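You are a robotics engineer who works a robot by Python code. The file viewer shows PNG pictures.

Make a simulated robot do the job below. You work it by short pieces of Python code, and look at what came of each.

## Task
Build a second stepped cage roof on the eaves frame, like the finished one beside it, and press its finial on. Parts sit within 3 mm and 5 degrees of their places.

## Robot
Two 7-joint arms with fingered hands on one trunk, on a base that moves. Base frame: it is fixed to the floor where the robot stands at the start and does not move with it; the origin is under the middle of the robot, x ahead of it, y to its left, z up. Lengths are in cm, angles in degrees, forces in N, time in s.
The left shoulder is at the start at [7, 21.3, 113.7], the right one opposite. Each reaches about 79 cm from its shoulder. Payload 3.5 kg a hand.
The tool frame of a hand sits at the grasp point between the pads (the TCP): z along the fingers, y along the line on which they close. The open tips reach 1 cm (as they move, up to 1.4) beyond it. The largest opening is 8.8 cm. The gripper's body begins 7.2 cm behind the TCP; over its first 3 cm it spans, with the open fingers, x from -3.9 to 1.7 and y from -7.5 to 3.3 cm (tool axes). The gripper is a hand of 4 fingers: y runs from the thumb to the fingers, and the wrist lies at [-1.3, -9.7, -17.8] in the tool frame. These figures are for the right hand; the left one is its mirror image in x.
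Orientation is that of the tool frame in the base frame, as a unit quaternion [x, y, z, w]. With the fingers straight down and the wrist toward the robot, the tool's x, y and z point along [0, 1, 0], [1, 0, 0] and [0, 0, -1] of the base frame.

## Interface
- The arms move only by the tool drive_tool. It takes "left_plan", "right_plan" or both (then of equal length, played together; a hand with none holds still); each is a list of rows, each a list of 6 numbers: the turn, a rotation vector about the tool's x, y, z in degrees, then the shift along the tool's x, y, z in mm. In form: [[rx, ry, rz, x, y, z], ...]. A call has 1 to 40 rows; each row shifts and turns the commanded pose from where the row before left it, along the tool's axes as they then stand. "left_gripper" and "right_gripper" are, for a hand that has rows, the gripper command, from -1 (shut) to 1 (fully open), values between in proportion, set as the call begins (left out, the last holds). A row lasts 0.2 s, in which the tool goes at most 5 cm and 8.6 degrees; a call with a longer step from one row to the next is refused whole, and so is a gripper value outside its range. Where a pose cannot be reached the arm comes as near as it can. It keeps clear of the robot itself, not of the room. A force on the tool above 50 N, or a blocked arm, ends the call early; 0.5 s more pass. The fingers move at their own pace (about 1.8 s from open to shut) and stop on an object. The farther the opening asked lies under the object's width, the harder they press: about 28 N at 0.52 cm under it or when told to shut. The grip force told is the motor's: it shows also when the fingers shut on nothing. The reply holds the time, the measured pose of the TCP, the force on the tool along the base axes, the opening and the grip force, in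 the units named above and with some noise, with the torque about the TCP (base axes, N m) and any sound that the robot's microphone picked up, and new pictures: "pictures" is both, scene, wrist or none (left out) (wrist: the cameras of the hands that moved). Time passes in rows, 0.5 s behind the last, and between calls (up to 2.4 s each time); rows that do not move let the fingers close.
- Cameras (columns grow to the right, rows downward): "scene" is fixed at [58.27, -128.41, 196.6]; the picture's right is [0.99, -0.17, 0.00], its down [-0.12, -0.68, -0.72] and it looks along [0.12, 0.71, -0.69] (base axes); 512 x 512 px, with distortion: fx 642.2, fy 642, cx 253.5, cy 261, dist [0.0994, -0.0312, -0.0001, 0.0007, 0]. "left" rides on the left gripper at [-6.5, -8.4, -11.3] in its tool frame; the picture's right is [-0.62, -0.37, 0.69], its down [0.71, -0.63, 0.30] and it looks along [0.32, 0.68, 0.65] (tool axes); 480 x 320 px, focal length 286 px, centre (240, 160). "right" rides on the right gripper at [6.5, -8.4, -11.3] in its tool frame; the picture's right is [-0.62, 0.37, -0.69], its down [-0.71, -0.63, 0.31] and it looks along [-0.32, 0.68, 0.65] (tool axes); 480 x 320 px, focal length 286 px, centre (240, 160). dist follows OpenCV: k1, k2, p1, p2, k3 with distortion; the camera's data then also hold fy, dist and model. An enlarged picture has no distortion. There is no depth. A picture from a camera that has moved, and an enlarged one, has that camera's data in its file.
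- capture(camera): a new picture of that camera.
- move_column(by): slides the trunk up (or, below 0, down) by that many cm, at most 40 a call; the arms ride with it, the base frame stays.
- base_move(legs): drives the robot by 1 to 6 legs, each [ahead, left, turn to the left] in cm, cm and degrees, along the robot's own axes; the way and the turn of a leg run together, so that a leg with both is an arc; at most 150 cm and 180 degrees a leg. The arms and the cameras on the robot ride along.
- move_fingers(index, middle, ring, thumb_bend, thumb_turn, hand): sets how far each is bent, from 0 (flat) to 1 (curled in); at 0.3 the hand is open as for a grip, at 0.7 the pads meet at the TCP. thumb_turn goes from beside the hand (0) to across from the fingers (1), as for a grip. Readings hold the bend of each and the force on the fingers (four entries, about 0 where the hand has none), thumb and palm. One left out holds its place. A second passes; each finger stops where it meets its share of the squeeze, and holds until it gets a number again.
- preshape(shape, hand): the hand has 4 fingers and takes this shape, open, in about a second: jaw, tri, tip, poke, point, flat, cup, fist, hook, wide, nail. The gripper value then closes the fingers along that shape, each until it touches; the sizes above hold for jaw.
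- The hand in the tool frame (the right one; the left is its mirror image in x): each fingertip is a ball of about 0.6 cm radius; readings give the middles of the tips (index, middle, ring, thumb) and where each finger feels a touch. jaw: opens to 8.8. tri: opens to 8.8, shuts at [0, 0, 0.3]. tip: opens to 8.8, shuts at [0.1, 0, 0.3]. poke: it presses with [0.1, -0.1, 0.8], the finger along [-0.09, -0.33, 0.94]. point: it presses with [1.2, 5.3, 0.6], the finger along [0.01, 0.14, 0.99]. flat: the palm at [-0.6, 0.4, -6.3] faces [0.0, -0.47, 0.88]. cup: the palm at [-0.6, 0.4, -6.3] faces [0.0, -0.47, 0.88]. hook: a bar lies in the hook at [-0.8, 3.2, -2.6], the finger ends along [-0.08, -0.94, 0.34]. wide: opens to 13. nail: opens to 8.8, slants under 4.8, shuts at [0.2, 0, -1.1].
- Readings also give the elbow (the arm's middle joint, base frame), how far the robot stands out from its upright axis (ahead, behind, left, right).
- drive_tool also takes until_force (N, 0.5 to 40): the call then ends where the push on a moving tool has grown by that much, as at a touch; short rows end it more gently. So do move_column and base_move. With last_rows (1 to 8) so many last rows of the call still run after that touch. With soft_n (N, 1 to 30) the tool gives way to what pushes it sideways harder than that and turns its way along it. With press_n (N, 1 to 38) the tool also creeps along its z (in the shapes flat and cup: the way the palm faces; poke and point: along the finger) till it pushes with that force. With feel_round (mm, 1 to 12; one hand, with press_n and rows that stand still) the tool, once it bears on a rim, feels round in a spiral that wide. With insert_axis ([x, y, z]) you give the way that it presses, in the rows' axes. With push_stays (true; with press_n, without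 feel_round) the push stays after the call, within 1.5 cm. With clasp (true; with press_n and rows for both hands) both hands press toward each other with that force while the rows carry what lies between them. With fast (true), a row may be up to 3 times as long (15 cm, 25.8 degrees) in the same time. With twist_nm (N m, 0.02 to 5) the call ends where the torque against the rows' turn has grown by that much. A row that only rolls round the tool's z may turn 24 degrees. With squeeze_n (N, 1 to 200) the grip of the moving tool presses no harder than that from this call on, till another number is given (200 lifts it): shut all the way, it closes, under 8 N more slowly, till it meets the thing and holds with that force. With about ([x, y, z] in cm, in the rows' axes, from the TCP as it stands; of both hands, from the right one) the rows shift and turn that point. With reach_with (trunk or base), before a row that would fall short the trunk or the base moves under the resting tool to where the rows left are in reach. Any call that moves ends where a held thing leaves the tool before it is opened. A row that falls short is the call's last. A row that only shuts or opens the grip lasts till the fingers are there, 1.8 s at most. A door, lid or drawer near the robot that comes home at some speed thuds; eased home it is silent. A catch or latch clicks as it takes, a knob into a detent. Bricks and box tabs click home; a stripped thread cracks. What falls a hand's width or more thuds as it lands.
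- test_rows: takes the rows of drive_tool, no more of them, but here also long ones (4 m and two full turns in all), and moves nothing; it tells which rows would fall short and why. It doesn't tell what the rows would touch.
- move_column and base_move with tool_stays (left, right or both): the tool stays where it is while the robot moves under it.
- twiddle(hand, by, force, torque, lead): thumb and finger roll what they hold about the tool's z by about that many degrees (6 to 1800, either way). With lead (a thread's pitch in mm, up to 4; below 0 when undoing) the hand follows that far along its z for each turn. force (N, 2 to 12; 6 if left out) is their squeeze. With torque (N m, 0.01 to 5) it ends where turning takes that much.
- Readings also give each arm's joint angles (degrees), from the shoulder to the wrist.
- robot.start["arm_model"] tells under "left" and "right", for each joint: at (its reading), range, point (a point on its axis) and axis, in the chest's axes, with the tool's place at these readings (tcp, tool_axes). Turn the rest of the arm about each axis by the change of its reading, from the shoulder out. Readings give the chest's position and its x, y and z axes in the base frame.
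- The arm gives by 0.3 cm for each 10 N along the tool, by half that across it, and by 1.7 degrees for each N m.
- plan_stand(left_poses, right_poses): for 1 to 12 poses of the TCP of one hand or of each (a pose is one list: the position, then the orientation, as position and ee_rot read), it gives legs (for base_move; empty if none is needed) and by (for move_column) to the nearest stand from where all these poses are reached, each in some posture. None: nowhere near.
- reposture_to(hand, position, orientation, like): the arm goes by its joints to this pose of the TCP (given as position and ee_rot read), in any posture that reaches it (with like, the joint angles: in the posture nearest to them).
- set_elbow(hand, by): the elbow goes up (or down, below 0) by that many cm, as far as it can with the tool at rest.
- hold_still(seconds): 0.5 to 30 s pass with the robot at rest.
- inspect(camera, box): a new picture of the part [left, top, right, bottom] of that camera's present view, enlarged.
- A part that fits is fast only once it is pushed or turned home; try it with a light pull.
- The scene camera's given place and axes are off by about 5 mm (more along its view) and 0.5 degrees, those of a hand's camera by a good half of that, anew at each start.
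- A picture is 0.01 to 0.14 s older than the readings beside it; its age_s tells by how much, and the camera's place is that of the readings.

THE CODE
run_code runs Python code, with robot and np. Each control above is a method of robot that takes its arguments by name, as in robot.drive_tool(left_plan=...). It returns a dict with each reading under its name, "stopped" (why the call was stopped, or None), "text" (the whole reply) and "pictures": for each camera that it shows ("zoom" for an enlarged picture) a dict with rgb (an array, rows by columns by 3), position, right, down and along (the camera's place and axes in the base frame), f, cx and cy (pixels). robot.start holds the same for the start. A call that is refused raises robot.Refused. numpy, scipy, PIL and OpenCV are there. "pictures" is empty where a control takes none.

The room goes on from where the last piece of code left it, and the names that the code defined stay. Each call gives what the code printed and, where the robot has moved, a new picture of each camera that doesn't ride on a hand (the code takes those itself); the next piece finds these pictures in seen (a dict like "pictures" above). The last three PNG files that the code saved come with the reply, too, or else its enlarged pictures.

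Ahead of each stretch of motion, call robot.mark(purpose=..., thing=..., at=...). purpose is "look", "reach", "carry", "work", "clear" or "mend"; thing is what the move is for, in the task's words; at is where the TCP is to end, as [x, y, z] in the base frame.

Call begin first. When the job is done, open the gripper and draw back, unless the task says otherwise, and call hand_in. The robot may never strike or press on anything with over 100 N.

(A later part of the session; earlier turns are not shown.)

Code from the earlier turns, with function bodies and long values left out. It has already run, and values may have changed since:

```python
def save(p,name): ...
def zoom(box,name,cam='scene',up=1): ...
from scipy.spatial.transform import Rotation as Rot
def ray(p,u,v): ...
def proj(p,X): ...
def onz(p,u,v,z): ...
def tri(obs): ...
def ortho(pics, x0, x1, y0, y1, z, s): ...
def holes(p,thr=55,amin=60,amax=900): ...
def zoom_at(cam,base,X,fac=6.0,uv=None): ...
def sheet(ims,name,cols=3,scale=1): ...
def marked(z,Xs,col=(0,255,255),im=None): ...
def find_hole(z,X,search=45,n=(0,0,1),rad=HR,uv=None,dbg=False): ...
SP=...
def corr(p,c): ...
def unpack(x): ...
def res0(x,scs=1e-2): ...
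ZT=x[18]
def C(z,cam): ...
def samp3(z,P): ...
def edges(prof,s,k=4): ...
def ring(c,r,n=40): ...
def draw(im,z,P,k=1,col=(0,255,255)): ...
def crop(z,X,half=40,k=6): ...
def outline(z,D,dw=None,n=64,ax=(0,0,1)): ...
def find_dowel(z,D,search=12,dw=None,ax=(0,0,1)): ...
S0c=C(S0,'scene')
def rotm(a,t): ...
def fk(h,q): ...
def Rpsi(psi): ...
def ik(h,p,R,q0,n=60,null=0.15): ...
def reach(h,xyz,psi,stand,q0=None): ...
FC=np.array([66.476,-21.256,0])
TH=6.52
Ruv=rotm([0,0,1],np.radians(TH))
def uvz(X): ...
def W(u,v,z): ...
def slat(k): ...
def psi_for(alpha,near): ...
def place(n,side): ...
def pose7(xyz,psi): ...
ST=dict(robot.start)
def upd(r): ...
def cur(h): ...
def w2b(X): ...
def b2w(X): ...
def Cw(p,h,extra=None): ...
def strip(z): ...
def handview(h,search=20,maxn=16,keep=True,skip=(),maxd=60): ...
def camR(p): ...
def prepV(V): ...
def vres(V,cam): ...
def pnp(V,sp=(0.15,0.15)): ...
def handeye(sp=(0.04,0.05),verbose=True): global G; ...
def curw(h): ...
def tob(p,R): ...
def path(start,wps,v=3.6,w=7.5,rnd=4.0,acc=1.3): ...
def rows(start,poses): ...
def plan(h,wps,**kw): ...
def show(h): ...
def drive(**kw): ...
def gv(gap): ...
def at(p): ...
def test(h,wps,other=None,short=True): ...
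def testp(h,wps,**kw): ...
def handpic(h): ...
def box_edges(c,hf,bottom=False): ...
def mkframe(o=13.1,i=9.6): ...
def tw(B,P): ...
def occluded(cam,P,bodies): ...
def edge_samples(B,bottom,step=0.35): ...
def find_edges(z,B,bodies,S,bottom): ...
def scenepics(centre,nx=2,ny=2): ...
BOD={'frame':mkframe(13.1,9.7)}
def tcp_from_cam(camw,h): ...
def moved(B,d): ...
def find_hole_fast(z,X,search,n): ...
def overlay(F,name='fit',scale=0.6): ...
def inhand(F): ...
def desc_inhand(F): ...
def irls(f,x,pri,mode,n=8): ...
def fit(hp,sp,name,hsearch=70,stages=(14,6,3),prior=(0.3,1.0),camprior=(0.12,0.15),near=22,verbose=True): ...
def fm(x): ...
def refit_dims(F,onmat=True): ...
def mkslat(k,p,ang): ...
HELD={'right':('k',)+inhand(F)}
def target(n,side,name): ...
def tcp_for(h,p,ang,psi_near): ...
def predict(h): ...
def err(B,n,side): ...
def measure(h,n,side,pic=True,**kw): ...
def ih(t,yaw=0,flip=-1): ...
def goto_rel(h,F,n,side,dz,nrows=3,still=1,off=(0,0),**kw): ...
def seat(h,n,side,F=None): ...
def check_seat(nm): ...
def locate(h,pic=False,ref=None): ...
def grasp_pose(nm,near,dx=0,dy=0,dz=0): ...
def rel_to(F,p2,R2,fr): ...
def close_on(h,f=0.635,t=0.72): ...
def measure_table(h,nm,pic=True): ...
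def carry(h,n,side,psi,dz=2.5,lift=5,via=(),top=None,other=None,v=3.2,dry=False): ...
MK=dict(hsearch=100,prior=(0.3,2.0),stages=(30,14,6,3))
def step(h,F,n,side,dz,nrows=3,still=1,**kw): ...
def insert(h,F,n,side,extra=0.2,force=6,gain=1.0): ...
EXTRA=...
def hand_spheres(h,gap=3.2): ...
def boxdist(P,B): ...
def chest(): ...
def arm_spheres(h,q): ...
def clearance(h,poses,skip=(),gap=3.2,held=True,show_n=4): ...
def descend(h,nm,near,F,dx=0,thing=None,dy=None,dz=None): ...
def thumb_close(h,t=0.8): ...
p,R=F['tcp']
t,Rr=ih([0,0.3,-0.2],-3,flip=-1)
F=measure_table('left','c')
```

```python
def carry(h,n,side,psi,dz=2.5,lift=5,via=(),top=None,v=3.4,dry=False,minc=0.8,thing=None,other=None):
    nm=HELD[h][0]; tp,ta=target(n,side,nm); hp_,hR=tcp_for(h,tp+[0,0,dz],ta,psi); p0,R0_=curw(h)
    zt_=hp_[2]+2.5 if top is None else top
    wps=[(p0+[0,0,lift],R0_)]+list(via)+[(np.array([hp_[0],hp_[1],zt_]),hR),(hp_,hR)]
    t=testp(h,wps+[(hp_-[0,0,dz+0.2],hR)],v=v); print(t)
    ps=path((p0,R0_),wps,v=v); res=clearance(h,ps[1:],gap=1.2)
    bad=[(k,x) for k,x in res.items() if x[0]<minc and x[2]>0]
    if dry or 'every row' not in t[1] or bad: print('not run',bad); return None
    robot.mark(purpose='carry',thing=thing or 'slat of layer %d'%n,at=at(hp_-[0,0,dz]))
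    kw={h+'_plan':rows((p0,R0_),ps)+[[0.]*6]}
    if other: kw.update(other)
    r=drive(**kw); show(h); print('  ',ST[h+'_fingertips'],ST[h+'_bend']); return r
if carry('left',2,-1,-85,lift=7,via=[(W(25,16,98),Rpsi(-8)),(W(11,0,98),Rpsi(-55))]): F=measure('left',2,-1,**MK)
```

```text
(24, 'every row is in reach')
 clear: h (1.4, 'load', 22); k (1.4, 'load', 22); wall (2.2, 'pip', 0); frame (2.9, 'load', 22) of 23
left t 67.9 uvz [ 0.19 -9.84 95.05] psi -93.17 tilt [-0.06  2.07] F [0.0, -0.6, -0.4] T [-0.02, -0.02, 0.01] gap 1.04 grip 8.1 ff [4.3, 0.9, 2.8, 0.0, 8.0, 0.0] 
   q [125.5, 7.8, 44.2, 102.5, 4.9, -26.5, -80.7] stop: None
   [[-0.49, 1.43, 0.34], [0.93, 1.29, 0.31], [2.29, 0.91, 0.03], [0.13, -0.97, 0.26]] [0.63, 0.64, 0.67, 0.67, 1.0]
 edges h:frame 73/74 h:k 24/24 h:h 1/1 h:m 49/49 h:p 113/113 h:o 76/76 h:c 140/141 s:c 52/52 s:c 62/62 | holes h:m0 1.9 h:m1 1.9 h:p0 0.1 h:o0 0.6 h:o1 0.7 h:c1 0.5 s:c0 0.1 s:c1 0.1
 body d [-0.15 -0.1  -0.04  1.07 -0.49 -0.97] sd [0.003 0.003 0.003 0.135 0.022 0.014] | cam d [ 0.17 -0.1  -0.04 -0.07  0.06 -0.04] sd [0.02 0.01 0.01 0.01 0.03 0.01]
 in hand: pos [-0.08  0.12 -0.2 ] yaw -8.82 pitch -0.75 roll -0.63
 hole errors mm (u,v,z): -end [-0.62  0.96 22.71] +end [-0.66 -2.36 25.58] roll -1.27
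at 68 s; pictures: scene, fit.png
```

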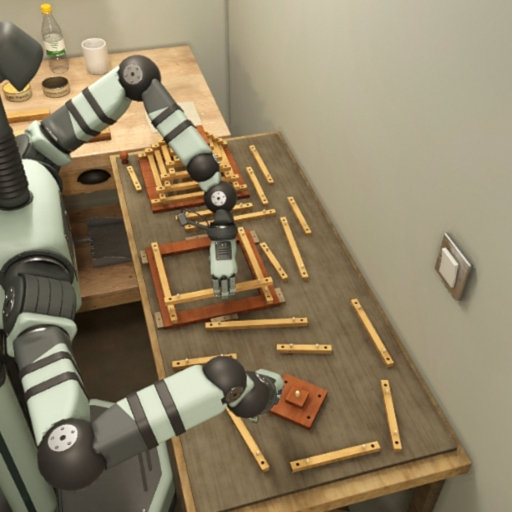

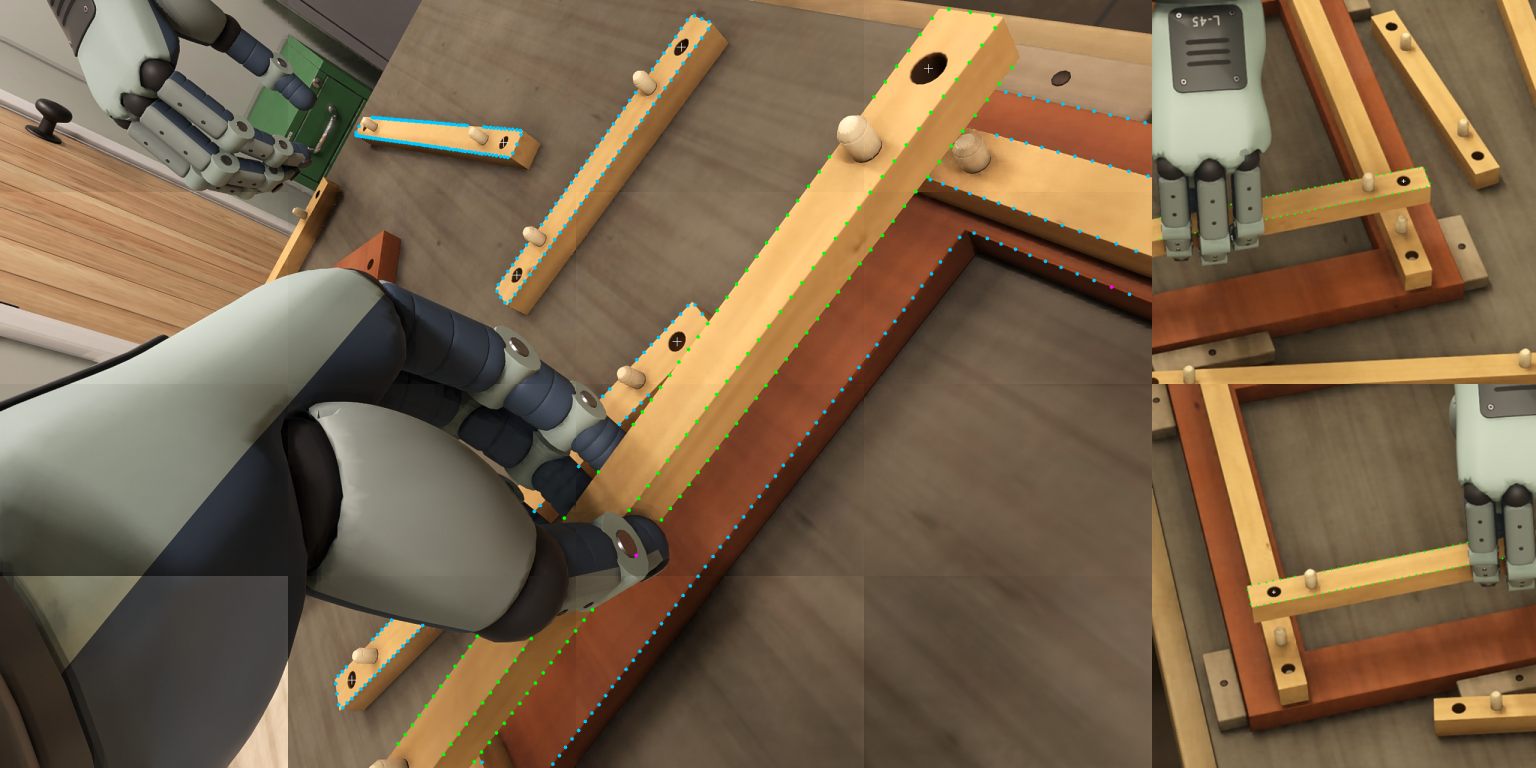

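```python
def place_it(h,F,n,side,tol=1.6,maxit=3):
    prev=None
    for it in range(maxit):
        prev=HELD[h][2].copy()
        F=step(h,F,n,side,1.25,nrows=3 if it==0 else 2)
        e=10*np.linalg.norm(F['E'][:,:2],axis=1).max(); dr=np.degrees(Rot.from_matrix(prev.T@HELD[h][2]).magnitude())
        print(' worst %.2f mm, grip drift %.2f deg'%(e,dr))
        if not fit_ok(F): print('poor fit'); return F,False
        if e<tol and F['E'][:,2].min()>0.93: break
    else: return F,False
    F=insert(h,F,n,side); ok=fit_ok(F) and abs(F['E'][:,2]).max()<0.1 and abs(F['E'][:,:2]).max()<0.13
    print(' SEATED' if ok else ' NOT SEATED'); return F,ok
def fit_ok(F):
    own=[(e[0],(abs(r)<1.5).sum(),len(r)) for e,r in zip(F['EO'],F['rs']) if e[2]]
    hg=sum(o[1] for o in own if o[0]=='h'); hn=sum(o[2] for o in own if o[0]=='h')
    return hg>0.8*hn and hg>=30
F,ok=place_it('left',F,2,-1)
```

```text
move [-1.38 -0.58 -0.85  0.69 -0.72 11.7 ]
left t 68.9 uvz [ 0.3  -9.93 93.88] psi -92.37 tilt [-0.9   1.05] F [0.5, -0.3, -0.3] T [-0.03, 0.01, 0.03] gap 1.04 grip 7.9 ff [4.3, 1.0, 2.9, 0.1, 8.0, 0.0] 
   q [123.5, 8.2, 43.5, 102.2, 3.9, -25.4, -81.1] stop: None
   [[-0.49, 1.43, 0.34], [0.93, 1.29, 0.31], [2.29, 0.91, 0.03], [0.13, -0.97, 0.26]] [0.63, 0.64, 0.67, 0.67, 1.0]
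 edges h:frame 71/71 h:k 21/21 h:m 54/55 h:p 112/112 h:o 75/75 h:c 140/141 s:c 52/52 s:c 62/62 | holes h:m0 1.8 h:m1 1.7 h:p0 0.0 h:o0 0.5 h:o1 0.6 h:c1 0.5 s:c0 0.0 s:c1 0.2
 body d [-0.23  0.08  0.03 -0.19  0.07 -0.06] sd [0.003 0.003 0.003 0.135 0.022 0.014] | cam d [ 0.16 -0.02 -0.18  0.01 -0.03 -0.07] sd [0.01 0.01 0.01 0.01 0.03 0.01]
 in hand: pos [-0.08  0.11 -0.21] yaw -8.81 pitch -0.76 roll -0.64
 hole errors mm (u,v,z): -end [-0.19 -0.21 13.25] +end [-0.19 -0.56 12.82] roll -0.20
 worst 0.60 mm, grip drift 0.01 deg
left t 71.1 uvz [ 0.24 -9.87 92.49] psi -92.36 tilt [-0.45  0.35] F [0.7, -0.1, 1.7] T [0.01, 0.0, 0.04] gap 1.05 grip 8.0 ff [4.4, 0.7, 2.7, 0.0, 8.4, 0.1] 
   q [121.2, 8.5, 43.7, 102.1, 4.3, -23.6, -82.9] stop: None
 edges h:frame 84/102 h:k 26/26 h:h 7/7 h:m 48/48 h:p 110/110 h:o 68/68 h:c 136/140 s:c 52/52 s:c 62/62 | holes h:m0 0.9 h:m1 0.9 h:p0 0.0 h:o0 0.4 h:o1 0.2 h:c1 0.8 s:c0 0.1 s:c1 0.2
 body d [-0.17 -0.    0.08 -0.14  0.3   0.03] sd [0.003 0.002 0.003 0.137 0.022 0.014] | cam d [ 0.04 -0.05 -0.04 -0.02  0.06 -0.01] sd [0.01 0.01 0.01 0.01 0.02 0.01]
 in hand: pos [-0.06  0.07 -0.27] yaw -8.85 pitch -0.57 roll -0.76
 hole errors mm (u,v,z): -end [-0.27 -0.6  -0.3 ] +end [-0.27 -0.65 -0.16] roll 0.46
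 SEATED
at 71 s; pictures: scene, fit.png
```

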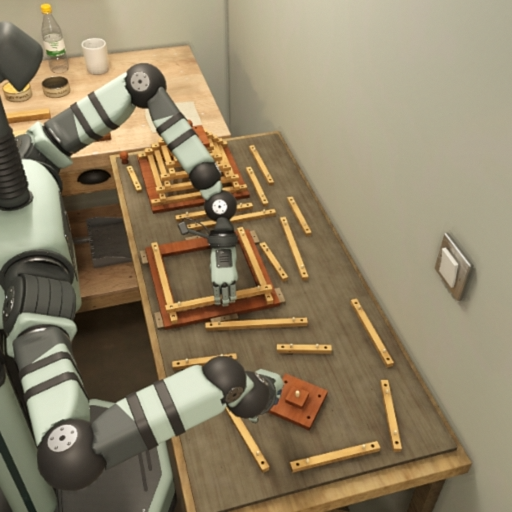

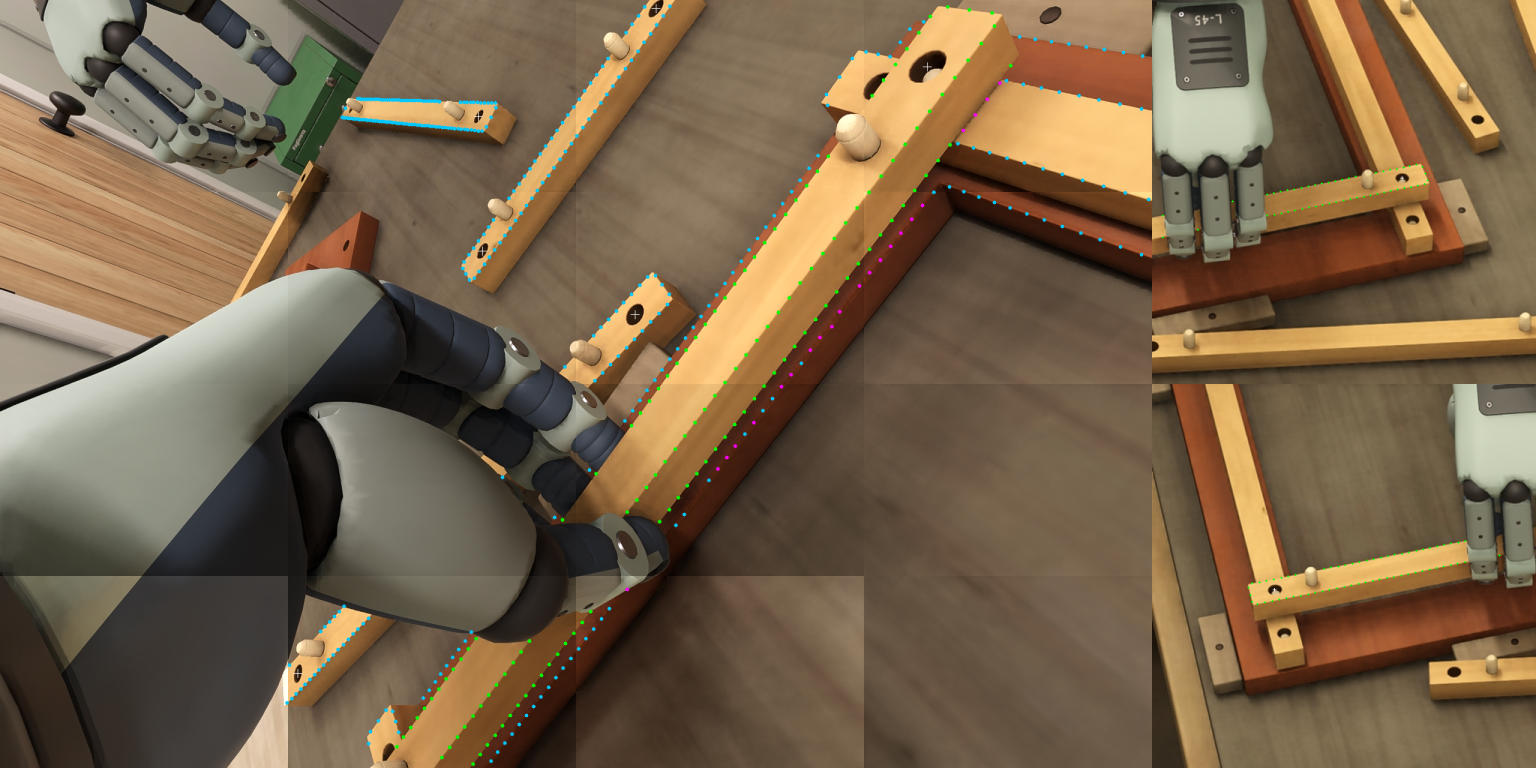

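```python
PY={'left':-8.0,'right':6.5}; YG={'left':-0.05,'right':0.35}; ZG={'left':-0.12,'right':0.0}; GAP=2.6
def grasp_pose(nm,near,dx=0,dy=0,dz=0,py=0):
    B=BOD[nm]; R=Rpsi(psi_for(np.degrees(np.arctan2(B['R'][1,0],B['R'][0,0])),near)); return B['p']+R@[dx,dy,0]+[0,0,dz],rotm([0,0,1],np.radians(py))@R
def gpose(h,nm,near,dx=0,dy=None): return grasp_pose(nm,near,dx=dx,dy=YG[h] if dy is None else dy,dz=ZG[h],py=PY[h])
def release(h,n,side,F=None,up=3.0,gap=GAP):
    nm=HELD[h][0]; tp,ta=target(n,side,nm); B=mkslat(nm,tp,ta); B['placed']=(n,side)
    if F is not None:
        E=F['E'][:,:2]; L=SP[nm]; e=np.array([np.cos(np.radians(ta)),np.sin(np.radians(ta)),0]); Hs=np.array([tp-L/2*e,tp+L/2*e])+np.c_[np.clip(E,-.12,.12)*0.7,[0,0]]@Ruv.T
        B=mkslat(nm,Hs.mean(0),np.degrees(np.arctan2(*(Hs[1]-Hs[0])[1::-1]))); B['placed']=(n,side)
    BOD[nm]=B; HELD.pop(h); p,R=curw(h)
    robot.mark(purpose='clear',thing='slat of layer %d'%n,at=at(p+[0,0,up]))
    r=drive(**{h+'_plan':[[0.]*6]*2+rows((p,R),[(p+[0,0,up*t],R) for t in(.12,.5,1)]),h+'_gripper':gv(gap)}); show(h)
def survey(names=None):
    """re-measure placed slats by their holes in the scene camera"""
    for nm,B in list(BOD.items()):
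        if 'placed' not in B or (names and nm not in names): continue
        n,side=B['placed']; tp,ta=target(n,side,nm); N=mkslat(nm,tp,ta); Hn=tw(N,N['holes']); Hc=tw(B,B['holes']); got=[]
        for i,X in enumerate(Hc):
            if occluded(S0c['position'],X+0.3*np.array([[0,0,0],[1,0,0],[-1,0,0],[0,1,0],[0,-1,0]]),[b for b in BOD.values() if b is not B]).any(): got.append(None); continue
            z=Cw(zoom_at('scene',S0c,X),'scene'); d=find_hole_fast(z,X,6,(0,0,1))
            got.append(onz(z,*d['uv'],X[2]) if d and d['inl']>=32 else None)
        if any(g is not None for g in got):
            e=B['R'][:,0]; H2=Hc.copy()
            for i in(0,1):
                if got[i] is not None: H2[i]=got[i]
                else: H2[i]=Hc[i]+e*((got[1-i]-Hc[1-i])@e)
            B2=mkslat(nm,H2.mean(0),np.degrees(np.arctan2(*(H2[1]-H2[0])[1::-1]))); B2['placed']=(n,side); BOD[nm]=B2
        print(' placed',nm,(n,side),[None if g is None else (10*(g-Hn[i])@Ruv)[:2].round(2).tolist() for i,g in enumerate(got)])
def reach_for(h,nm,near,via=(),hover=2.6,dx=0,dy=None,thing='slat',minc=0.7,other=None,gap=GAP,run=True,rise=3):
    gp,gR=gpose(h,nm,near,dx,dy); p,R=curw(h)
    wps=([(p+[0,0,rise],R)] if rise else [])+list(via)+[(gp+[0,0,hover+3],gR),(gp+[0,0,hover],gR)]
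    t=testp(h,wps+[(gp-[0,0,.1],gR)]); print(t); ps=path((p,R),wps); res=clearance(h,ps,gap=gap)
    r2=clearance(h,ps[-6:]+[(gp,gR)],skip=(nm,),gap=gap)
    bad=[(k,x) for k,x in res.items() if x[0]<minc]
    if not run or 'every row' not in t[1] or bad: print('not run',bad); return None
    robot.mark(purpose='reach',thing=thing,at=at(gp))
    kw={h+'_plan':rows((p,R),ps)+[[0.]*6]}
    if other: kw.update(other)
    drive(**kw); show(h); return locate(h)
def grip(h,nm,near,F,dx=0,dy=None):
    gp,gR=gpose(h,nm,near,dx,dy); d=F['tcp'][0][2]-gp[2]
    n=max(3,int(np.ceil(d/1.1))+1); fr=np.sin(np.arange(1,n+1)/n*np.pi/2)
    drive(**{h+'_plan':rel_to(F,gp,gR,fr)+[[0.]*6]},squeeze_n=8); show(h)
    ff=ST[h+'_finger forces']
    if max(ff)>3: print('touching',ST.get(h+'_touch')); return None
    up=0.8 if max(ff)>0.5 else 0.
    drive(**{h+'_plan':[[0,0,0,0,0,-up]]+[[0.]*6]*5,h+'_gripper':gv(0.75)},squeeze_n=8); show(h); print('  ',ST[h+'_fingertips'],ST[h+'_bend'])
    return measure_table(h,nm)
release('left',2,-1,F)
F=reach_for('left','f',-80,thing='second slat of layer 2',via=[(W(6,10,99),Rpsi(-91))],rise=2)
survey()
```

```text
left t 73.6 uvz [ 0.38 -9.95 95.41] psi -92.36 tilt [-0.45  0.35] F [-0.3, 0.4, 0.3] T [-0.01, 0.02, -0.01] gap 2.55 grip 0.1 ff [0.0, 0.0, 0.0, 0.0, 0.1, 0.1] 
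   q [124.9, 9.6, 45.0, 102.6, 4.9, -26.6, -80.7] stop: None
(14, 'every row is in reach')
 clear: f (1.7, 'tip', 12); e (2.1, 'thumb', 12); h (2.3, 'dip', 12); c (2.5, 'tip', 0) of 13
 clear: e (0.4, 'tip2', 6); h (1.0, 'pip', 6); frame (1.3, 'dip', 6); cleats (2.2, 'dip', 6) of 7
left t 76.8 uvz [ 9.62 18.4  92.92] psi -90.42 tilt [-0.23 -0.11] F [0.0, 0.4, -0.6] T [0.0, 0.04, 0.0] gap 2.55 grip 0.1 ff [0.0, 0.0, 0.1, 0.0, 0.1, 0.0] 
   q [124.3, 33.4, 19.3, 84.1, -0.2, -55.1, -109.6] stop: None
 edges h:frame 170/187 h:h 79/79 h:c 57/58 h:f 95/95 h:i 28/28 h:e 73/73 h:g 19/19 | holes h:f0 0.6 h:i0 0.2 h:g1 0.2 h:c1 1.0
 body d [0. 0. 0. 0. 0. 0.] sd [0.3 0.3 0.3 1.  1.  1. ] | cam d [ 0.19  0.09 -0.12 -0.01  0.06 -0.03] sd [0.01 0.01 0.   0.01 0.02 0.01]
 tcp by vision [ 9.41 18.35 92.87] psi -90.39 tilt [-0.17 -0.16]
 placed k (1, -1) [[-0.03, -0.38], [-0.12, -0.56]]
 placed h (1, 1) [[-0.09, -0.61], [-0.24, -0.58]]
 placed c (2, -1) [[-0.01, -0.46], [-0.12, -0.37]]
at 77 s; pictures: scene, 797_zoom.png, 798_zoom.png, 799_zoom.png
```

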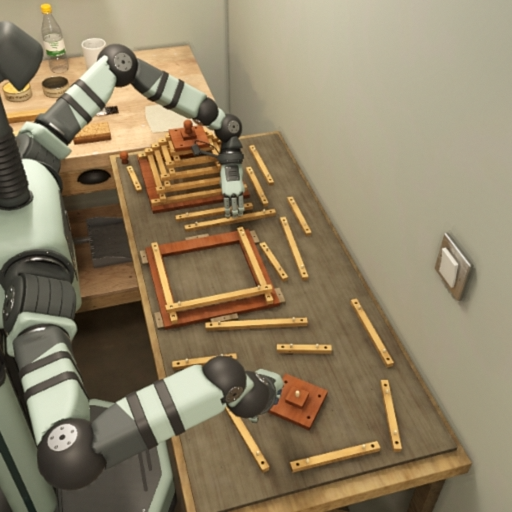

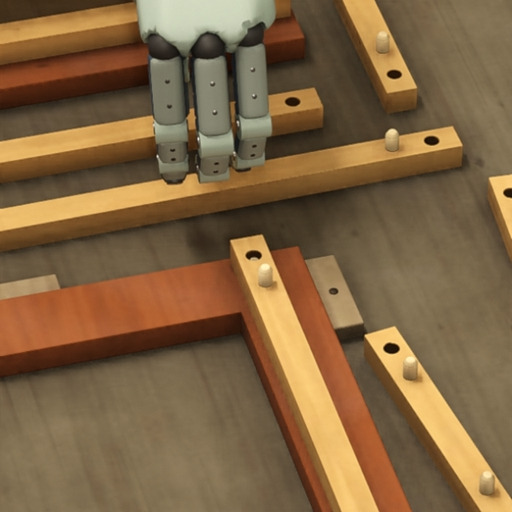

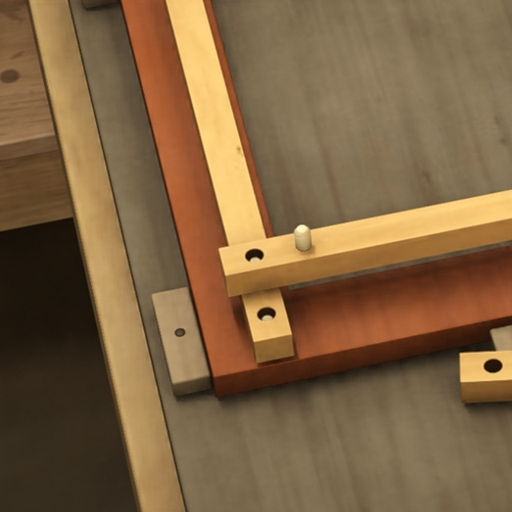

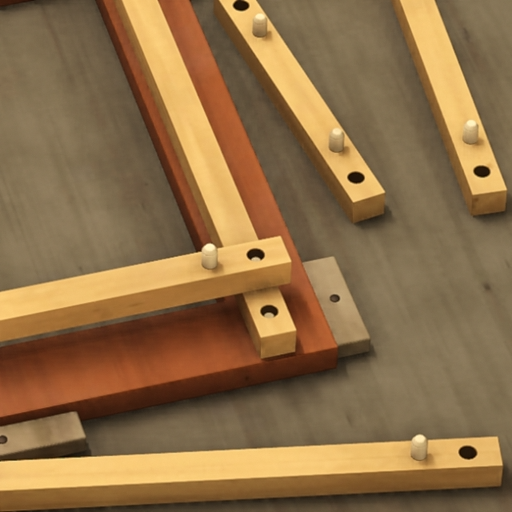

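```python
ZL={0:ZT}
for n in range(1,11): ZL[n]=ZT+1.2*n-0.005
def nominal(n,side): return np.r_[place(n,side),ZL[n]],TH+(90 if n%2 else 0)
def target(n,side,name,bias=0.3):
    p,a=nominal(n,side); e=np.array([np.cos(np.radians(a)),np.sin(np.radians(a)),0]); L=(23.4-1.8*(n-1))/2; Hs=np.array([p-L*e,p+L*e])
    Ds=np.vstack([tw(B,B['dowels']) for B in BOD.values() if B.get('placed',(None,))[0]==n-1])
    for i in(0,1):
        d=Ds[np.argmin(np.linalg.norm(Ds[:,:2]-Hs[i,:2],axis=1))]; off=Hs[i,:2]-d[:2]; Hs[i,:2]=d[:2]+np.clip(off*bias,-0.02,0.02)
    return Hs.mean(0),np.degrees(np.arctan2(*(Hs[1]-Hs[0])[1::-1]))
def survey(layers=None,frame=True):
    """re-measure the frame and placed slats in the scene camera"""
    if frame:
        Ff=fit(None,scenepics(FC+[0,0,ZT]),'frame',stages=(8,6,3),prior=(0.1,0.2),verbose=False,flat=True); B=Ff['B']; B['placed']=(0,0); BOD['frame']=B
        print(' frame',(10*uvz(B['p'])[:2]).round(2),'mm %.2f deg'%(np.degrees(np.arctan2(B['R'][1,0],B['R'][0,0]))-TH),sum((abs(r)<1.5).sum() for r in Ff['rs']),sum(len(r) for r in Ff['rs']))
    for nm,B in list(BOD.items()):
        if 'placed' not in B or nm not in SP or (layers and B['placed'][0] not in layers): continue
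        n,side=B['placed']; N=mkslat(nm,*nominal(n,side)); Hn=tw(N,N['holes']); Hc=tw(B,B['holes']); Hc[:,2]=ZL[n]; got=[]
        for i,X in enumerate(Hc):
            if occluded(S0c['position'],X+[0,0,.03]+0.3*np.array([[0,0,0],[1,0,0],[-1,0,0],[0,1,0],[0,-1,0]]),[b for b in BOD.values() if b is not B]).any(): got.append(None); continue
            z=Cw(zoom_at('scene',S0c,X),'scene'); d=find_hole_fast(z,X,6,(0,0,1))
            got.append(onz(z,*d['uv'],X[2]) if d and d['inl']>=32 else None)
        e=B['R'][:,0]; H2=Hc.copy()
        for i in(0,1):
            if got[i] is not None: H2[i]=got[i]
            elif got[1-i] is not None: H2[i]=Hc[i]+e*((got[1-i]-Hc[1-i])@e)
        B2=mkslat(nm,H2.mean(0),np.degrees(np.arctan2(*(H2[1]-H2[0])[1::-1]))); B2['placed']=(n,side); BOD[nm]=B2
        print(' placed',nm,(n,side),[None if g is None else (10*(g-Hn[i])@Ruv)[:2].round(2).tolist() for i,g in enumerate(got)])
_irls=irls; FLAT=[False]
def irls(f,x,pri,mode,n=8):
    if FLAT[0]: pri=pri*np.r_[1,1,1e-3,1e-3,1e-3,1,np.ones(6)]
    return _irls(f,x,pri,mode,n)
_fit=fit
def fit(*a,flat=False,**k):
    FLAT[0]=flat
    try: return _fit(*a,**k)
    finally: FLAT[0]=False
survey()
F=grip('left','f',-80,F)
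```

```text
frame [ 0.05 -0.1 ] mm 0.02 deg 503 503
 placed k (1, -1) [[-0.02, -0.24], [-0.11, -0.39]]
 placed h (1, 1) [[-0.04, -0.47], [-0.2, -0.41]]
 placed c (2, -1) [[0.01, -0.23], [-0.04, -0.13]]
left t 77.9 uvz [ 9.91 18.06 90.31] psi -90.87 tilt [-0.23  0.12] F [-0.2, 0.7, 0.0] T [0.02, 0.04, 0.0] gap 2.55 grip 0.0 ff [0.0, 0.0, 0.1, 0.0, 0.0, 0.0] 
   q [119.8, 32.4, 19.7, 81.9, -1.8, -53.7, -110.4] stop: None
left t 79.9 uvz [ 9.9  18.05 90.32] psi -90.87 tilt [-0.23  0.12] F [-0.7, 0.2, 0.6] T [0.01, -0.01, -0.01] gap 1.21 grip 7.7 ff [4.2, 1.4, 1.1, 0.0, 6.6, 0.0] 
   q [119.9, 32.4, 19.7, 82.0, -1.8, -53.7, -110.4] stop: None
   [[-0.57, 1.24, 0.33], [0.88, 1.08, 0.34], [2.33, 0.8, -0.06], [-0.14, -1.12, 0.19]] [0.65, 0.66, 0.68, 0.65, 1.0]
 edges h:frame 168/177 h:h 87/88 h:c 52/52 h:i 23/23 h:e 72/72 h:g 1/1 h:f 128/140 s:f 65/65 s:f 64/64 | holes h:c1 0.2 h:i0 0.5 h:f0 0.7 s:f0 0.1 s:f1 0.1
 body d [-0.02  0.11  0.07  1.43 -0.07  0.67] sd [0.004 0.002 0.003 0.14  0.025 0.016] | cam d [ 0.09 -0.11  0.1   0.01  0.06  0.01] sd [0.01 0.01 0.   0.02 0.02 0.01]
 in hand: pos [ 0.03 -0.13 -0.22] yaw -8.71 pitch -0.48 roll 1.49
at 80 s; pictures: scene, fit.png
```

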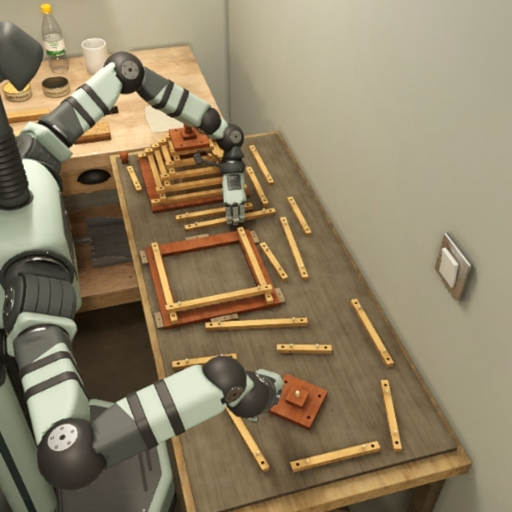

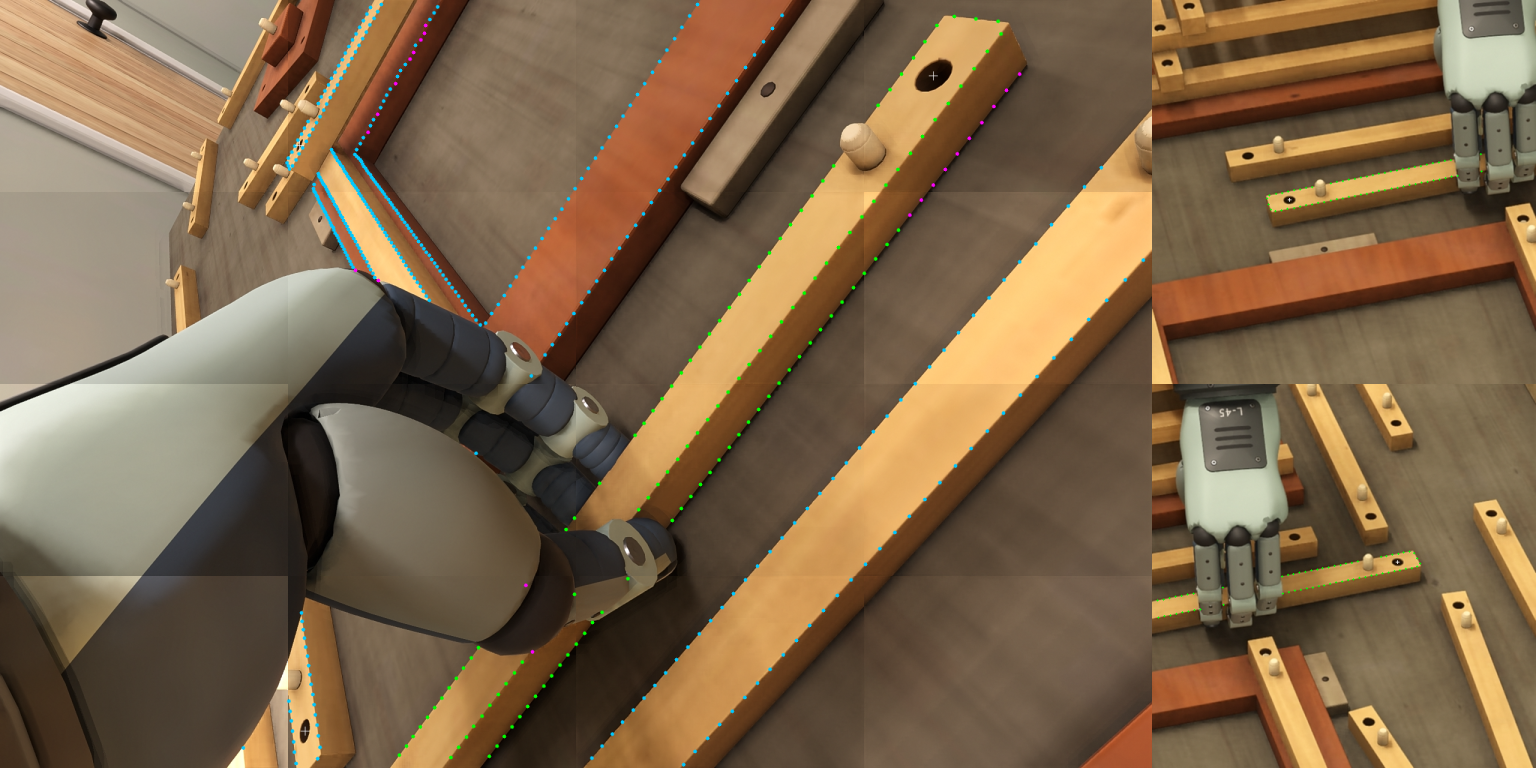

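```python
def brief():
    global VERB; VERB=False
if carry('left',2,1,-85,lift=6.5):
    F=measure('left',2,1,**MK)
    if fit_ok(F): F,ok=place_it('left',F,2,1)
```

```text
(10, 'every row is in reach')
 clear: k (1.4, 'load', 7); h (1.4, 'load', 7); h (2.8, 'dip', 0); e (2.8, 'thumb', 0) of 8
left t 82.3 uvz [-0.16  9.73 95.01] psi -92.13 tilt [-0.6  -1.36] F [-0.1, -0.2, 0.3] T [-0.01, 0.06, 0.01] gap 1.25 grip 8.0 ff [4.1, 1.4, 1.2, 0.0, 6.7, 0.0] 
   q [136.5, 34.9, 22.1, 113.6, 3.4, -37.3, -103.9] stop: None
   [[-0.57, 1.24, 0.33], [0.88, 1.08, 0.34], [2.36, 1.0, 0.02], [-0.03, -1.06, 0.25]] [0.65, 0.66, 0.68, 0.65, 1.0]
 edges h:frame 248/251 h:k 107/107 h:h 18/18 h:c 75/77 h:i 16/17 h:m 16/16 h:j 40/40 h:f 134/134 s:f 61/62 s:f 55/58 | holes h:k1 1.3 h:c0 0.2 h:f0 0.6 s:f0 0.1 s:f1 0.0
 body d [-0.13  0.01 -0.01 -0.39 -0.15 -1.01] sd [0.003 0.003 0.003 0.138 0.022 0.016] | cam d [-0.01  0.03 -0.04 -0.01 -0.09  0.06] sd [0.01 0.01 0.   0.01 0.02 0.01]
 in hand: pos [ 0.04 -0.13 -0.19] yaw -7.69 pitch -0.56 roll 1.08
 hole errors mm (u,v,z): -end [-2.27  1.75 24.66] +end [-2.29 -1.63 24.03] roll -0.25
 move [ 0.27  0.15 -0.9   2.37 -0.48 11.82]
left t 83.2 uvz [ 0.2   9.83 93.68] psi -91.56 tilt [-0.13 -1.37] F [-0.3, -0.4, 0.3] T [-0.02, 0.0, -0.02] gap 1.25 grip 8.1 ff [4.0, 1.4, 1.2, 0.0, 6.6, 0.0] 
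   q [134.1, 35.4, 23.0, 113.0, 4.3, -35.7, -105.2] stop: None
   [[-0.57, 1.24, 0.33], [0.88, 1.08, 0.34], [2.36, 1.0, 0.02], [-0.03, -1.06, 0.25]] [0.65, 0.66, 0.68, 0.65, 1.0]
 edges h:frame 219/223 h:k 110/111 h:h 22/22 h:c 70/73 h:i 0/1 h:m 13/13 h:j 41/41 h:f 131/132 s:f 62/62 s:f 55/57 | holes h:k1 1.5 h:c0 0.3 h:f0 0.6 s:f0 0.2 s:f1 0.1
 body d [-0.19 -0.06  0.08  0.01  0.24 -0.13] sd [0.003 0.003 0.003 0.137 0.022 0.016] | cam d [ 0.17  0.06 -0.15 -0.05 -0.17  0.12] sd [0.01 0.01 0.   0.01 0.02 0.01]
 in hand: pos [ 0.04 -0.13 -0.18] yaw -7.69 pitch -0.56 roll 1.03
 hole errors mm (u,v,z): -end [ 0.74  1.28 11.62] +end [ 0.73 -0.46 11.79] roll -0.30
 worst 1.48 mm, grip drift 0.05 deg
left t 85.2 uvz [ 0.11  9.73 92.53] psi -91.10 tilt [-0.12 -0.92] F [-0.5, 0.4, 2.6] T [0.0, 0.0, -0.01] gap 1.26 grip 7.8 ff [4.4, 1.4, 1.0, 0.0, 6.6, 0.0] 
   q [132.4, 34.8, 22.8, 113.1, 3.8, -33.7, -105.5] stop: None
 edges h:frame 151/151 h:k 94/97 h:h 28/28 h:c 68/72 h:m 5/5 h:j 37/37 h:f 132/136 s:f 62/62 s:f 56/57 | holes h:k1 2.3 h:f0 0.7 s:f0 0.1 s:f1 0.1
 body d [-0.18  0.02  0.06 -0.46  0.31 -0.14] sd [0.003 0.003 0.003 0.137 0.023 0.017] | cam d [ 0.07 -0.01 -0.05 -0.02 -0.06  0.05] sd [0.01 0.01 0.   0.01 0.02 0.01]
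 in hand: pos [ 0.01 -0.15 -0.23] yaw -7.62 pitch -0.34 roll 0.49
 hole errors mm (u,v,z): -end [-0.07  0.18  0.04] +end [-0.07  0.09 -0.08] roll -0.36
 SEATED
at 85 s; pictures: scene, fit.png
```

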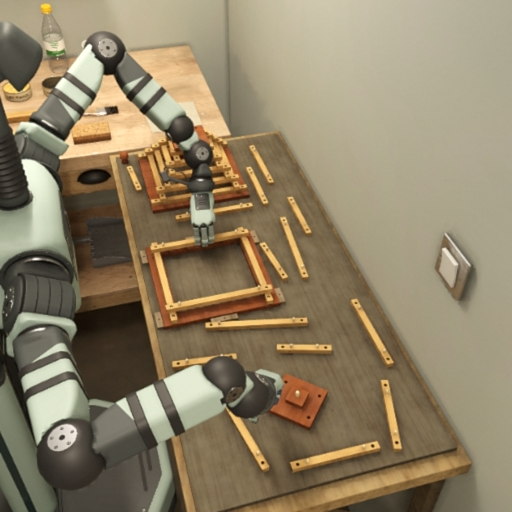

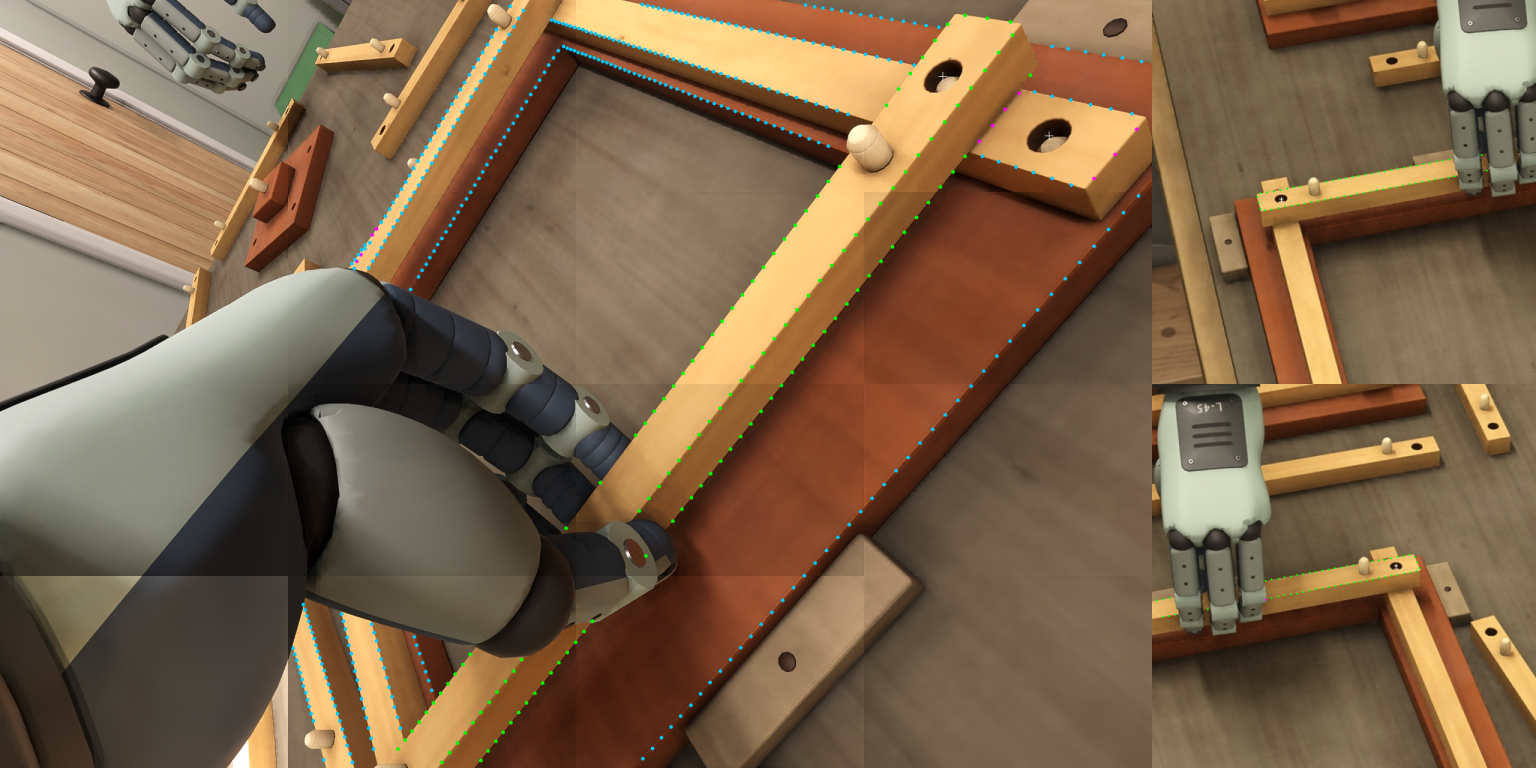

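```python
def t2(h,wps,other=None):
    st=curw(h); ps=path(st,wps,v=4.8,w=8.4,acc=4); kw={h+'_plan':rows(st,ps)}
    if len(ps)>40: ps=ps[1::2]+[ps[-1]]; kw={h+'_plan':rows(st,ps)}
    if other:
        o='left' if h=='right' else 'right'; so=curw(o); po=path(so,other,v=4.8,w=8.4,acc=4); po=(po+[po[-1]]*40)[:len(ps)]; kw[o+'_plan']=rows(so,po)
    t=robot.test_rows(**kw)['text']; return len(ps),' | '.join(l for l in t.split('\n') if 'fingertips' not in l)
gi=gpose('left','i',0); gm=gpose('right','m',80)
for n in (3,5,7):
    u=-(23.4-1.8*n)/2
    print(n,'L near',t2('left',[(gi[0]+[0,0,6],gi[1]),gi,(gi[0]+[0,0,8],gi[1]),(W(u,0,ZL[n]+5),Rpsi(-1.5)),(W(u,0,ZL[n]-.4),Rpsi(-1.5))]))
    print(n,'R near',t2('right',[(gm[0]+[0,0,6],gm[1]),gm,(gm[0]+[0,0,8],gm[1]),(W(u+.3,0,ZL[n]+5),Rpsi(13)),(W(u+.3,0,ZL[n]-.3),Rpsi(13))],other=[(W(20,25,104),Rpsi(-30))]))
print('R far',t2('right',[(gm[0]+[0,0,6],gm[1]),gm,(gm[0]+[0,0,8],gm[1]),(W(9.3,0,ZL[3]+5),Rpsi(13)),(W(9.3,0,ZL[3]-.3),Rpsi(13))],other=[(W(20,25,104),Rpsi(-30))]))
# later clearance at j with seven layers up
tmp={}
for n in range(3,8):
    for s in(-1,1):
        SP['t']=23.4-1.8*(n-1); tmp['t%d%d'%(n,s)]=dict(mkslat('t',*nominal(n,s)),name='t%d%d'%(n,s))
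SP.pop('t'); EXTRA.update(tmp); hold=HELD.copy(); HELD.clear()
for h in('left','right'):
    g=gpose(h,'j',0); print(h,end=''); _=clearance(h,[(g[0]+[0,0,10],g[1]),g],skip=('j','i'),gap=2.4,show_n=7)
for k in tmp: EXTRA.pop(k)
HELD.update(hold)
```

```text
3 L near (22, 'left hand would fall short: row 20, 21 (row 20: joint 4 at its end (1 is at the shoulder); short by 1.5 cm and 0.0 degrees; the last pose is in reach with the trunk moved by 10.0 cm; with reach_with the robot looks for a place from which the rows are in reach)')
3 R near (20, 'every row is in reach')
5 L near (22, 'left hand would fall short: row 21 (row 21: joint 4 at its end (1 is at the shoulder); short by 2.0 cm and 0.0 degrees; the last pose is in reach with the trunk moved by 5.0 cm; with reach_with the robot looks for a place from which the rows are in reach)')
5 R near (20, 'every row is in reach')
7 L near (22, 'every row is in reach')
7 R near (20, 'every row is in reach')
R far (20, 'every row is in reach')
left clear: frame (0.0, 'tip2', 1); h (0.6, 't3', 1); t71 (1.1, 'cam', 1); t31 (1.2, 't4', 1); t71 (1.7, 'flange', 1); t6-1 (1.8, 'cam', 1); t51 (1.9, 't5', 1) of 2
right clear: frame (0.3, 'tip2', 1); t71 (0.7, 'cam', 1); h (1.0, 't3', 1); other (1.6, 'cam', 1); t31 (1.7, 't4', 1); t61 (2.0, 'cam', 1); t71 (2.3, 'flange', 1) of 2
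at 85 s; pictures: scene
```

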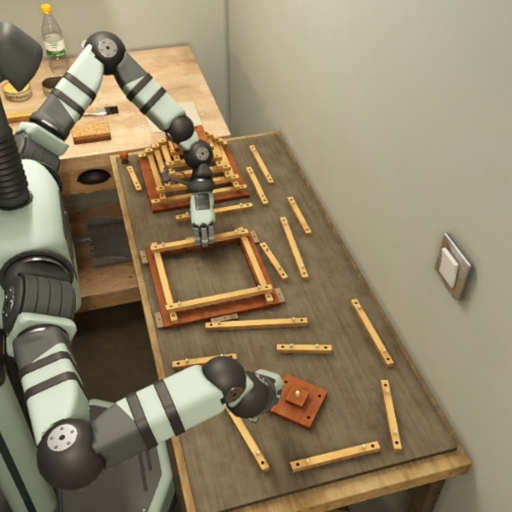

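```python
release('left',2,1,F)
F=reach_for('left','i',0,thing='first slat of layer 3',rise=2,via=[(W(13,8,99),Rpsi(-40))])
survey([2],frame=False)
if F: F=grip('left','i',0,F)
```

```text
left t 87.8 uvz [ 0.18  9.75 95.35] psi -91.10 tilt [-0.12 -0.8 ] F [-0.4, 0.0, 0.3] T [0.03, 0.0, 0.03] gap 2.72 grip 0.1 ff [0.0, 0.0, 0.0, 0.0, 0.1, 0.1] 
   q [136.9, 35.3, 23.1, 113.8, 4.9, -36.7, -103.3] stop: None
(17, 'every row is in reach')
 clear: i (1.7, 'tip', 15); f (2.6, 'tip', 0); g (3.0, 'tip', 15); j (3.7, 'tip2', 15) of 16
 clear: g (1.5, 'dip', 6); j (2.6, 't3', 6); cleats (4.8, 't3', 6); f (5.2, 'thumb', 0) of 7
left t 91.2 uvz [22.01  4.15 92.93] psi -5.60 tilt [-0.17 -0.15] F [0.3, 0.1, 0.0] T [-0.02, -0.01, -0.04] gap 2.72 grip 0.0 ff [0.0, 0.1, 0.1, 0.1, 0.0, 0.1] 
   q [118.3, 9.2, 37.6, 80.8, 28.6, -1.5, -24.5] stop: None
 edges h:frame 1/1 h:i 88/88 h:g 29/29 h:j 48/48 | holes h:i1 0.3
 body d [0. 0. 0. 0. 0. 0.] sd [0.3 0.3 0.3 1.  1.  1. ] | cam d [-0.1   0.12 -0.09  0.05 -0.2   0.01] sd [0.03 0.03 0.01 0.1  0.07 0.04]
 tcp by vision [21.97  4.17 92.95] psi -5.51 tilt [-0.4  -0.14]
 placed c (2, -1) [[0.01, -0.22], [-0.05, -0.13]]
 placed f (2, 1) [[-0.11, -0.19], [-0.17, -0.5]]
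left t 92.3 uvz [22.13  4.15 90.19] psi -5.52 tilt [ 0.24 -0.09] F [-0.2, 0.4, 0.4] T [0.0, 0.0, 0.0] gap 2.72 grip 0.0 ff [0.0, 0.0, 0.0, 0.0, 0.0, 0.0] 
   q [114.9, 8.7, 36.5, 80.0, 26.6, 1.5, -24.7] stop: None
left t 94.3 uvz [22.12  4.15 90.21] psi -5.52 tilt [ 0.24 -0.09] F [-0.1, 0.5, -0.3] T [-0.01, -0.02, 0.0] gap 1.38 grip 7.9 ff [3.8, 0.7, 1.1, 0.1, 5.5, 0.0] 
   q [114.9, 8.7, 36.5, 80.1, 26.6, 1.5, -24.7] stop: None
   [[-0.5, 1.17, 0.24], [0.94, 1.13, 0.22], [2.34, 0.88, 0.02], [-0.11, -1.09, 0.19]] [0.65, 0.66, 0.68, 0.64, 1.0]
 edges h:frame 0/3 h:g 30/30 h:j 45/45 h:i 124/125 s:i 49/49 s:i 67/67 | holes h:i1 0.7 s:i1 0.2
 body d [-0.11  0.11 -0.03  0.35 -0.32  1.04] sd [0.009 0.029 0.022 0.089 0.172 0.057] | cam d [-0.06  0.16 -0.14  0.31 -0.07 -0.12] sd [0.02 0.04 0.01 0.09 0.07 0.04]
 in hand: pos [-0.02 -0.04 -0.14] yaw -8.83 pitch -0.32 roll -0.28
at 94 s; pictures: scene, fit.png
```

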